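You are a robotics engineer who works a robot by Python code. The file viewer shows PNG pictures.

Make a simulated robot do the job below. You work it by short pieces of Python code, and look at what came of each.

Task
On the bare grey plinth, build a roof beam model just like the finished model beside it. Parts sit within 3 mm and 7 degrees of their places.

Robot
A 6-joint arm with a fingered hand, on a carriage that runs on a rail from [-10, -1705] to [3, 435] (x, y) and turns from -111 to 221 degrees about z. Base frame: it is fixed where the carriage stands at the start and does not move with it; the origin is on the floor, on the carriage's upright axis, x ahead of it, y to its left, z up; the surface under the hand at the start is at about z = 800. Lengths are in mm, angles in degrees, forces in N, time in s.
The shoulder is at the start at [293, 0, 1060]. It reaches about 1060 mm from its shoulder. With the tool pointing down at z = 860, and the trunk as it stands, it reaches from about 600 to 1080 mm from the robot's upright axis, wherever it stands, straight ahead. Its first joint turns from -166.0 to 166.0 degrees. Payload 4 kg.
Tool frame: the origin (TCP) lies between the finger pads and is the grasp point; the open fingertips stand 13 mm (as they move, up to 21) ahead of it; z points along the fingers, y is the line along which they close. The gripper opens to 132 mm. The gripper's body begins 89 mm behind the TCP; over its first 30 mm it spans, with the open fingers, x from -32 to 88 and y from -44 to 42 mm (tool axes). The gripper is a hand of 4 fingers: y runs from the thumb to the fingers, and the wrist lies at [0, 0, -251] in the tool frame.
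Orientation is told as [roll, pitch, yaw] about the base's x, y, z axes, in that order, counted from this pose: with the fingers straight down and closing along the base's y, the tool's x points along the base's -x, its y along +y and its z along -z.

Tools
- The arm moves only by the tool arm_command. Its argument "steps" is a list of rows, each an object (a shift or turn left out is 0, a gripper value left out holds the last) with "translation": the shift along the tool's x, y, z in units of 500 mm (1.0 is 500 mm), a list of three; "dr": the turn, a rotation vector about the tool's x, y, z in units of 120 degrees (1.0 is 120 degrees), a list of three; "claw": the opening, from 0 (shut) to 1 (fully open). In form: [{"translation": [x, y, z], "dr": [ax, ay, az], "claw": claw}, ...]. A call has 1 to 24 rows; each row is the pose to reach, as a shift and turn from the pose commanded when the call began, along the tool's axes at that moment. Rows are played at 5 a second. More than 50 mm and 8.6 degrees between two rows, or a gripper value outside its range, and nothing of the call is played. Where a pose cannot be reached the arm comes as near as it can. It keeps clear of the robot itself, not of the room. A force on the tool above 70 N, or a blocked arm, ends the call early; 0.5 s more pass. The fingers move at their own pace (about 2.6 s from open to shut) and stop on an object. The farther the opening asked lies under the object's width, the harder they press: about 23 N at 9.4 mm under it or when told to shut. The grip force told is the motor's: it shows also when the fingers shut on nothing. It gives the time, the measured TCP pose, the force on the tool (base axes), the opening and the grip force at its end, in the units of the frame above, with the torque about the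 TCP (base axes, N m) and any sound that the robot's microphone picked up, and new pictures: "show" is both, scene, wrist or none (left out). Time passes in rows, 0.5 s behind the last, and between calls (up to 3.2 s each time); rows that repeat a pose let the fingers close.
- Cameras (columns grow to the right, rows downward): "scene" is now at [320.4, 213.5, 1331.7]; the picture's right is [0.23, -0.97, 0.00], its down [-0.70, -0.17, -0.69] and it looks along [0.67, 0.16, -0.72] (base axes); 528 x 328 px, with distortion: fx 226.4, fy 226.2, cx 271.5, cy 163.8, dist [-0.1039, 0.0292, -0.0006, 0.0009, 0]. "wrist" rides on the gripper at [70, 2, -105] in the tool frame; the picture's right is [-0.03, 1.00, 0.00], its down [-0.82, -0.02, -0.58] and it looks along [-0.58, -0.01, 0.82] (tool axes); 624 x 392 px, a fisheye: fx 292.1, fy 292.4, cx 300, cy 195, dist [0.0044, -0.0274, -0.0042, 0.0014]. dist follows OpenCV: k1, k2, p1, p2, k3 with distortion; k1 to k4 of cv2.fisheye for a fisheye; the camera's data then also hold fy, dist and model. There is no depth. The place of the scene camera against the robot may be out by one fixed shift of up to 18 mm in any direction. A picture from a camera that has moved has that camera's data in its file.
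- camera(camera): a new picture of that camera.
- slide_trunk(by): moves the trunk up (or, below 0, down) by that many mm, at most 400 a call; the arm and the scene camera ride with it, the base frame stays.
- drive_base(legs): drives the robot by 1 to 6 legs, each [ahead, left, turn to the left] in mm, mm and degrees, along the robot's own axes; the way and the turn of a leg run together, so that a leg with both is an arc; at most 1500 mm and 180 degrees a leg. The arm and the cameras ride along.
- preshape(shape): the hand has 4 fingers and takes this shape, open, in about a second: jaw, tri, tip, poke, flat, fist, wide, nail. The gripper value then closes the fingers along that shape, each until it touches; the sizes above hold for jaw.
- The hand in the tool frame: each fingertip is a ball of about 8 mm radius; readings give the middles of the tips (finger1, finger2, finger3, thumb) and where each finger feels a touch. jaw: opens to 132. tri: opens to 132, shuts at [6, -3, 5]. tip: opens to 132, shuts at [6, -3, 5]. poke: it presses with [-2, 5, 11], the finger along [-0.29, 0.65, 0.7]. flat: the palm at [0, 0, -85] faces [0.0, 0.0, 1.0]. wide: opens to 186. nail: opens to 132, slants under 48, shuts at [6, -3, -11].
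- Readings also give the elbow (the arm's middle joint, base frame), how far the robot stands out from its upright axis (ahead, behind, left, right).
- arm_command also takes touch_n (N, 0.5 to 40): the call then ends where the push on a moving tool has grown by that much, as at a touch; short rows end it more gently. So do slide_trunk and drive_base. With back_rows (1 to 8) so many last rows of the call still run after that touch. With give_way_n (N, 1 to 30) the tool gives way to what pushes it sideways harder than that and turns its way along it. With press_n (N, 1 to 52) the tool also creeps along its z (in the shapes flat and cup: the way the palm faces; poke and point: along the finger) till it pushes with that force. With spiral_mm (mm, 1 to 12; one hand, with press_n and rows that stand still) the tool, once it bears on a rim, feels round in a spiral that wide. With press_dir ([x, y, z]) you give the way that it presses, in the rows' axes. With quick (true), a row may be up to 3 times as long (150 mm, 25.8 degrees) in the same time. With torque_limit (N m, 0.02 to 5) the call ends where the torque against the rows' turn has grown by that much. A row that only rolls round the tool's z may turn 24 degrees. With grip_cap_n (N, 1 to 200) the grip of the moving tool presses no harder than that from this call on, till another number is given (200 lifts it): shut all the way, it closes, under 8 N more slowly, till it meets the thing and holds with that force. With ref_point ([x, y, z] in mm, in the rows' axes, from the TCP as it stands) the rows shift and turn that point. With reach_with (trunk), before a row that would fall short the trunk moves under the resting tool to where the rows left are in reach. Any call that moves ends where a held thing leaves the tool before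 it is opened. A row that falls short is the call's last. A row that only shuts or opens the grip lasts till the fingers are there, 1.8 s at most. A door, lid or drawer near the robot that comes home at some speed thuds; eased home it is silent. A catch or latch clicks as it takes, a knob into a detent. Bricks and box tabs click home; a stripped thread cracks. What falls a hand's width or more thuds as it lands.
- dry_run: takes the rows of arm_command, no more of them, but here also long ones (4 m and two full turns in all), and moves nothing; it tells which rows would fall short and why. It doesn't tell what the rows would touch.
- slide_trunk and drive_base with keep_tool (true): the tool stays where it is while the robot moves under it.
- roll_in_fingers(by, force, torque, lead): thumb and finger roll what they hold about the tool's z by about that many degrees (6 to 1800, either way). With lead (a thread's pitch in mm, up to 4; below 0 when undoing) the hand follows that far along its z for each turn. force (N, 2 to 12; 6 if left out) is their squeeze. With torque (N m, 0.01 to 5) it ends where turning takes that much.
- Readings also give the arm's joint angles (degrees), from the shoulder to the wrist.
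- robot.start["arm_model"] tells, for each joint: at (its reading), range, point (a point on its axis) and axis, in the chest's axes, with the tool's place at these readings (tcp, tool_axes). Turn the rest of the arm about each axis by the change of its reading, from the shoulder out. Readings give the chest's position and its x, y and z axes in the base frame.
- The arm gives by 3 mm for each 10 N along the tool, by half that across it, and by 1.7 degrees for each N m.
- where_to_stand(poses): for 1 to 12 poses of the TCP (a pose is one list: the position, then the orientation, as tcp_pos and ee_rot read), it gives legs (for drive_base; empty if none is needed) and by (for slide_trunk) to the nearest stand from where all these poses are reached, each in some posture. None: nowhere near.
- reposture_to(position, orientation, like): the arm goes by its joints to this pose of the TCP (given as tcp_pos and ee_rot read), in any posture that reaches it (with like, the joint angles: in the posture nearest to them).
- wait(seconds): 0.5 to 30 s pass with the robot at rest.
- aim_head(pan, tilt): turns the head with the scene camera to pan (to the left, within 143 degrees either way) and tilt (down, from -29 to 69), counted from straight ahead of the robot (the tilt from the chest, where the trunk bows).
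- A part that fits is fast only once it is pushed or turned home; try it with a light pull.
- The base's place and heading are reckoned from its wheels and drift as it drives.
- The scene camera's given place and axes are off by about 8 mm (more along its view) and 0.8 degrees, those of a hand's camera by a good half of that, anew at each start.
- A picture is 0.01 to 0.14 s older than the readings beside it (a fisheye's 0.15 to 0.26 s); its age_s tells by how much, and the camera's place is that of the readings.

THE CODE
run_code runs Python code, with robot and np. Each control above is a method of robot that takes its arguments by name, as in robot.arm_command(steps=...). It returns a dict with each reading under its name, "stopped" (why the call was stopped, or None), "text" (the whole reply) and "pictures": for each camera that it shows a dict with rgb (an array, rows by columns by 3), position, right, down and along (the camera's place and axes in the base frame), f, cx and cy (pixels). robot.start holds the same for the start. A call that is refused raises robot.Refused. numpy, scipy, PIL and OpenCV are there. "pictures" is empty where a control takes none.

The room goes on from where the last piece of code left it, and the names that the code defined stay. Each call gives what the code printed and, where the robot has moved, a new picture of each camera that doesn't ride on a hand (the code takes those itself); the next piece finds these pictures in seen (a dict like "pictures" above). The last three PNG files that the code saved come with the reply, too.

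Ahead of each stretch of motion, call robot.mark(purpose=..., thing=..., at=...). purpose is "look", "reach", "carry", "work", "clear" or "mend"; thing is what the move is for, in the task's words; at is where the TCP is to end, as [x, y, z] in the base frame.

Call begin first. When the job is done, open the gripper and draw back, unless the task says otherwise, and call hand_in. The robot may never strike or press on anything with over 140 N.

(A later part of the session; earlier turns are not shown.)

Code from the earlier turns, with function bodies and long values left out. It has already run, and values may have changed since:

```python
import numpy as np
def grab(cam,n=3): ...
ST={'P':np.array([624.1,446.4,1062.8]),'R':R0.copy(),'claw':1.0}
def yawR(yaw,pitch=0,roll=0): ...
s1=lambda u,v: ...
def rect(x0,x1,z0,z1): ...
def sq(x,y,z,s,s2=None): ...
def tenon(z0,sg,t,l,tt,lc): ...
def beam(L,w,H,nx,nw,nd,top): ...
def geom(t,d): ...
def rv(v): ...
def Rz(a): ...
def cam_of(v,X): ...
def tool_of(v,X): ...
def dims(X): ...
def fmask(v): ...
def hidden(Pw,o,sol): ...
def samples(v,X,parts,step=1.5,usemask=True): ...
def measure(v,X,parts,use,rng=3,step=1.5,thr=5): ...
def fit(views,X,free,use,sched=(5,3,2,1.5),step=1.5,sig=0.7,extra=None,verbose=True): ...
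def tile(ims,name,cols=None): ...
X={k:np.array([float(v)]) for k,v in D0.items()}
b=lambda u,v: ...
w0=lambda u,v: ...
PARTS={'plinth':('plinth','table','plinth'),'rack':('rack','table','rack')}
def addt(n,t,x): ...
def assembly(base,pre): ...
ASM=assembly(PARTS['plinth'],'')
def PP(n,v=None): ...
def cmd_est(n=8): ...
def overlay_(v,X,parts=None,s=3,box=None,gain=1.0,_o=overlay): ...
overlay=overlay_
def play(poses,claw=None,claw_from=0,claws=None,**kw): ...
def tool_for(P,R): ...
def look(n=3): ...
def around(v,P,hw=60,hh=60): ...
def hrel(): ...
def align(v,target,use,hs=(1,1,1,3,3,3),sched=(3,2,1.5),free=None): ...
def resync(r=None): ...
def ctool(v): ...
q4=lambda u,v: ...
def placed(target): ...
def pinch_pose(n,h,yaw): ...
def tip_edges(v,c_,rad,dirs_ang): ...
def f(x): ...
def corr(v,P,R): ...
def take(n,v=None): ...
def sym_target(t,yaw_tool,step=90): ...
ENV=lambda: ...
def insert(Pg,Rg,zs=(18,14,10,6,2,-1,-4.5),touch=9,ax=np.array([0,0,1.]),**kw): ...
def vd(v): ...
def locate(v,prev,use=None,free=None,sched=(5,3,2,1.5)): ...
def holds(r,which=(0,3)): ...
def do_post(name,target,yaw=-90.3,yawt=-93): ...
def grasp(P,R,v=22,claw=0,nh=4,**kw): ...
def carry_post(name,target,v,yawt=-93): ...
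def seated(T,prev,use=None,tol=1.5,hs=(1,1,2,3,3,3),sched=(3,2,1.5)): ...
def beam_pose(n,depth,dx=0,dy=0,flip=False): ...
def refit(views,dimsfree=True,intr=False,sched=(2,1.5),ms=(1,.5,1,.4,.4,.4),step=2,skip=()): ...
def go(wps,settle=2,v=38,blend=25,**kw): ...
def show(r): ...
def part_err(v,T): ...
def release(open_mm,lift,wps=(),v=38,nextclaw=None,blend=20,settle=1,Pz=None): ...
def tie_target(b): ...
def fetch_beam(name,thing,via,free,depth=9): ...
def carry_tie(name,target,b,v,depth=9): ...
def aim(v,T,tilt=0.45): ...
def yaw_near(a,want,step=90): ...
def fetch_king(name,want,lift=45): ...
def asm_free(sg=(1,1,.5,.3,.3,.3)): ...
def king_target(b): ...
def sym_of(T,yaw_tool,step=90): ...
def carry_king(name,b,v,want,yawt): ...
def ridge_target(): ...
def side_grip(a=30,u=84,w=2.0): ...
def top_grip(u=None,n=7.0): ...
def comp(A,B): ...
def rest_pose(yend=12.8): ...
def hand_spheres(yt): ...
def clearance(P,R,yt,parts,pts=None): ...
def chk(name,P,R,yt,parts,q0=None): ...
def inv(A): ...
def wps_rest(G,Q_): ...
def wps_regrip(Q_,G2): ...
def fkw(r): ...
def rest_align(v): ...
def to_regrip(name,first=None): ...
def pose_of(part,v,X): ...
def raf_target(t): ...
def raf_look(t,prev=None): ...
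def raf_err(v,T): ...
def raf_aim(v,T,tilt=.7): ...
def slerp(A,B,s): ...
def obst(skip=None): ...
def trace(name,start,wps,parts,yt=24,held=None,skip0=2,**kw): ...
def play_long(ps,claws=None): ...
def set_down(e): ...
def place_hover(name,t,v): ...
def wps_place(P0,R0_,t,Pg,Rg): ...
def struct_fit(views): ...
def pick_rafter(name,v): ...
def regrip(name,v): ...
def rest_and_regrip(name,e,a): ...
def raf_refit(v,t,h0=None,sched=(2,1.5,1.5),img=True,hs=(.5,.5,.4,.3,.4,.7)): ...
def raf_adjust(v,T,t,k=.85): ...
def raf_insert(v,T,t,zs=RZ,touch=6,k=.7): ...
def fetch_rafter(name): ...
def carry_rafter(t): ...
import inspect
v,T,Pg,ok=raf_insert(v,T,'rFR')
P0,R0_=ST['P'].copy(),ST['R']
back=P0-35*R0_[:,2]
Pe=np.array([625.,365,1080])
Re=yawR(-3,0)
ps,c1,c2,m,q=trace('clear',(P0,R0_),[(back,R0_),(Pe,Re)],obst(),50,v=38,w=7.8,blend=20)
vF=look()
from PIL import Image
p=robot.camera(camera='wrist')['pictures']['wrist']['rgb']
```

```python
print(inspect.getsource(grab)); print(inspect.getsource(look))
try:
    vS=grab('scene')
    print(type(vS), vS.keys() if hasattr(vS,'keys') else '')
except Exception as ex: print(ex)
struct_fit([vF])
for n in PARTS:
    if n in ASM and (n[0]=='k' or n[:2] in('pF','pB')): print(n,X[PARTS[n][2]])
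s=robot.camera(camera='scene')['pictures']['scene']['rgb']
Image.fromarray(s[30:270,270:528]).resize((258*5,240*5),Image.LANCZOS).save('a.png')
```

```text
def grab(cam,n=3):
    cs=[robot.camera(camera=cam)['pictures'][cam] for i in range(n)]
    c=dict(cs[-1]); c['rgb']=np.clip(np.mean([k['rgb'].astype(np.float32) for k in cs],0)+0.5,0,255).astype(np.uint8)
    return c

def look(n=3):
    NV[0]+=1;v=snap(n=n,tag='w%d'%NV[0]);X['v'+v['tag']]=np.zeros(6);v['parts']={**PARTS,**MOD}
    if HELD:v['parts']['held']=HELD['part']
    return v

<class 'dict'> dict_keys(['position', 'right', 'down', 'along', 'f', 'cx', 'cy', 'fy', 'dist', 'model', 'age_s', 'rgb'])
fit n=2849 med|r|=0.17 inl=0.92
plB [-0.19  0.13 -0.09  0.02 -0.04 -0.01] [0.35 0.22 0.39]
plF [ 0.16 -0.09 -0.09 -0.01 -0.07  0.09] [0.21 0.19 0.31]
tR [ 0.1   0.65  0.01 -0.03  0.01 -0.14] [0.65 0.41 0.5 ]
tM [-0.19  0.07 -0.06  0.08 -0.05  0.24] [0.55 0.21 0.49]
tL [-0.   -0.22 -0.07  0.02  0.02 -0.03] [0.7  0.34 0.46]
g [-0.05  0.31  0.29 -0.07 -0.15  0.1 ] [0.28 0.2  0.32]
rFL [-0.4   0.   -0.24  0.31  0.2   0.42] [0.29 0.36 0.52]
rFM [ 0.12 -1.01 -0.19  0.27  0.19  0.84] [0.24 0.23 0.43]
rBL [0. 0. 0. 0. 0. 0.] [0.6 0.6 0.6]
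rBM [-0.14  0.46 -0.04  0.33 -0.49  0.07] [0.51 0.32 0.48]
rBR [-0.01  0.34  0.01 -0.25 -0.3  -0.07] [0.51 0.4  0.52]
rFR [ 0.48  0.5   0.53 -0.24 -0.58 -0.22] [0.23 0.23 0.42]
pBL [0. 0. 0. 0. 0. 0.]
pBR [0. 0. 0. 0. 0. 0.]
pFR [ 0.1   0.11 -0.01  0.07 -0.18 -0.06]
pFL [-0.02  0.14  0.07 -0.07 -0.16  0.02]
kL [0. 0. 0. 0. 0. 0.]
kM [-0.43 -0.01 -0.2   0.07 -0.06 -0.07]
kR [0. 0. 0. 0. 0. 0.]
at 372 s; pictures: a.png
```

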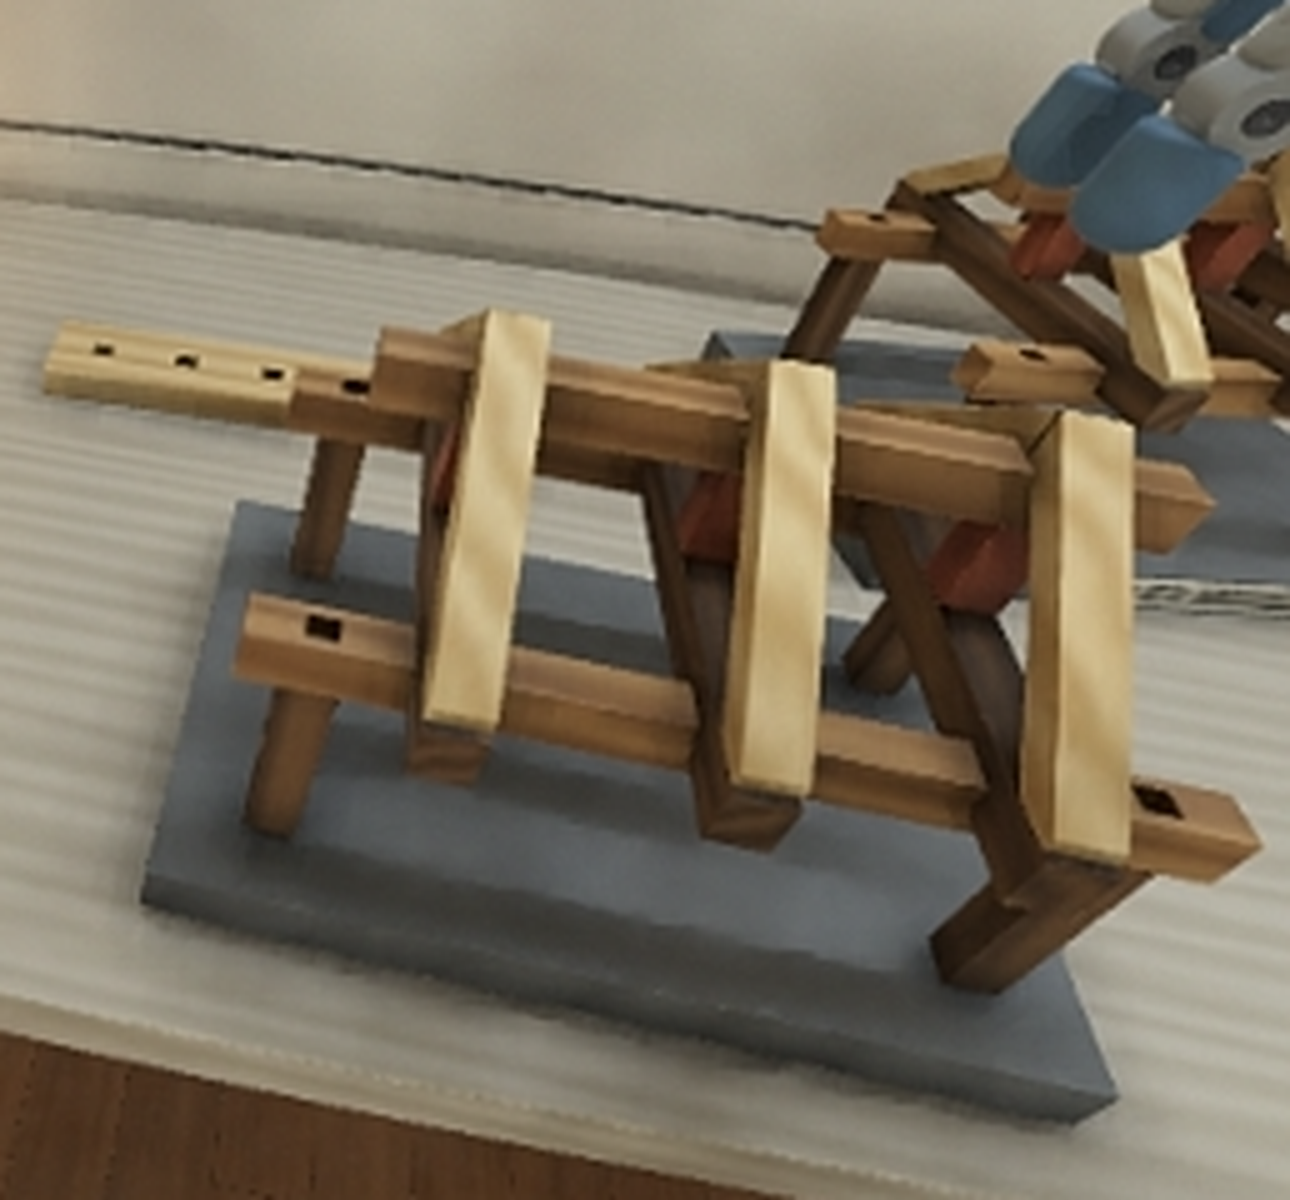

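Request:
hand_in()

```text
Handed in.
```

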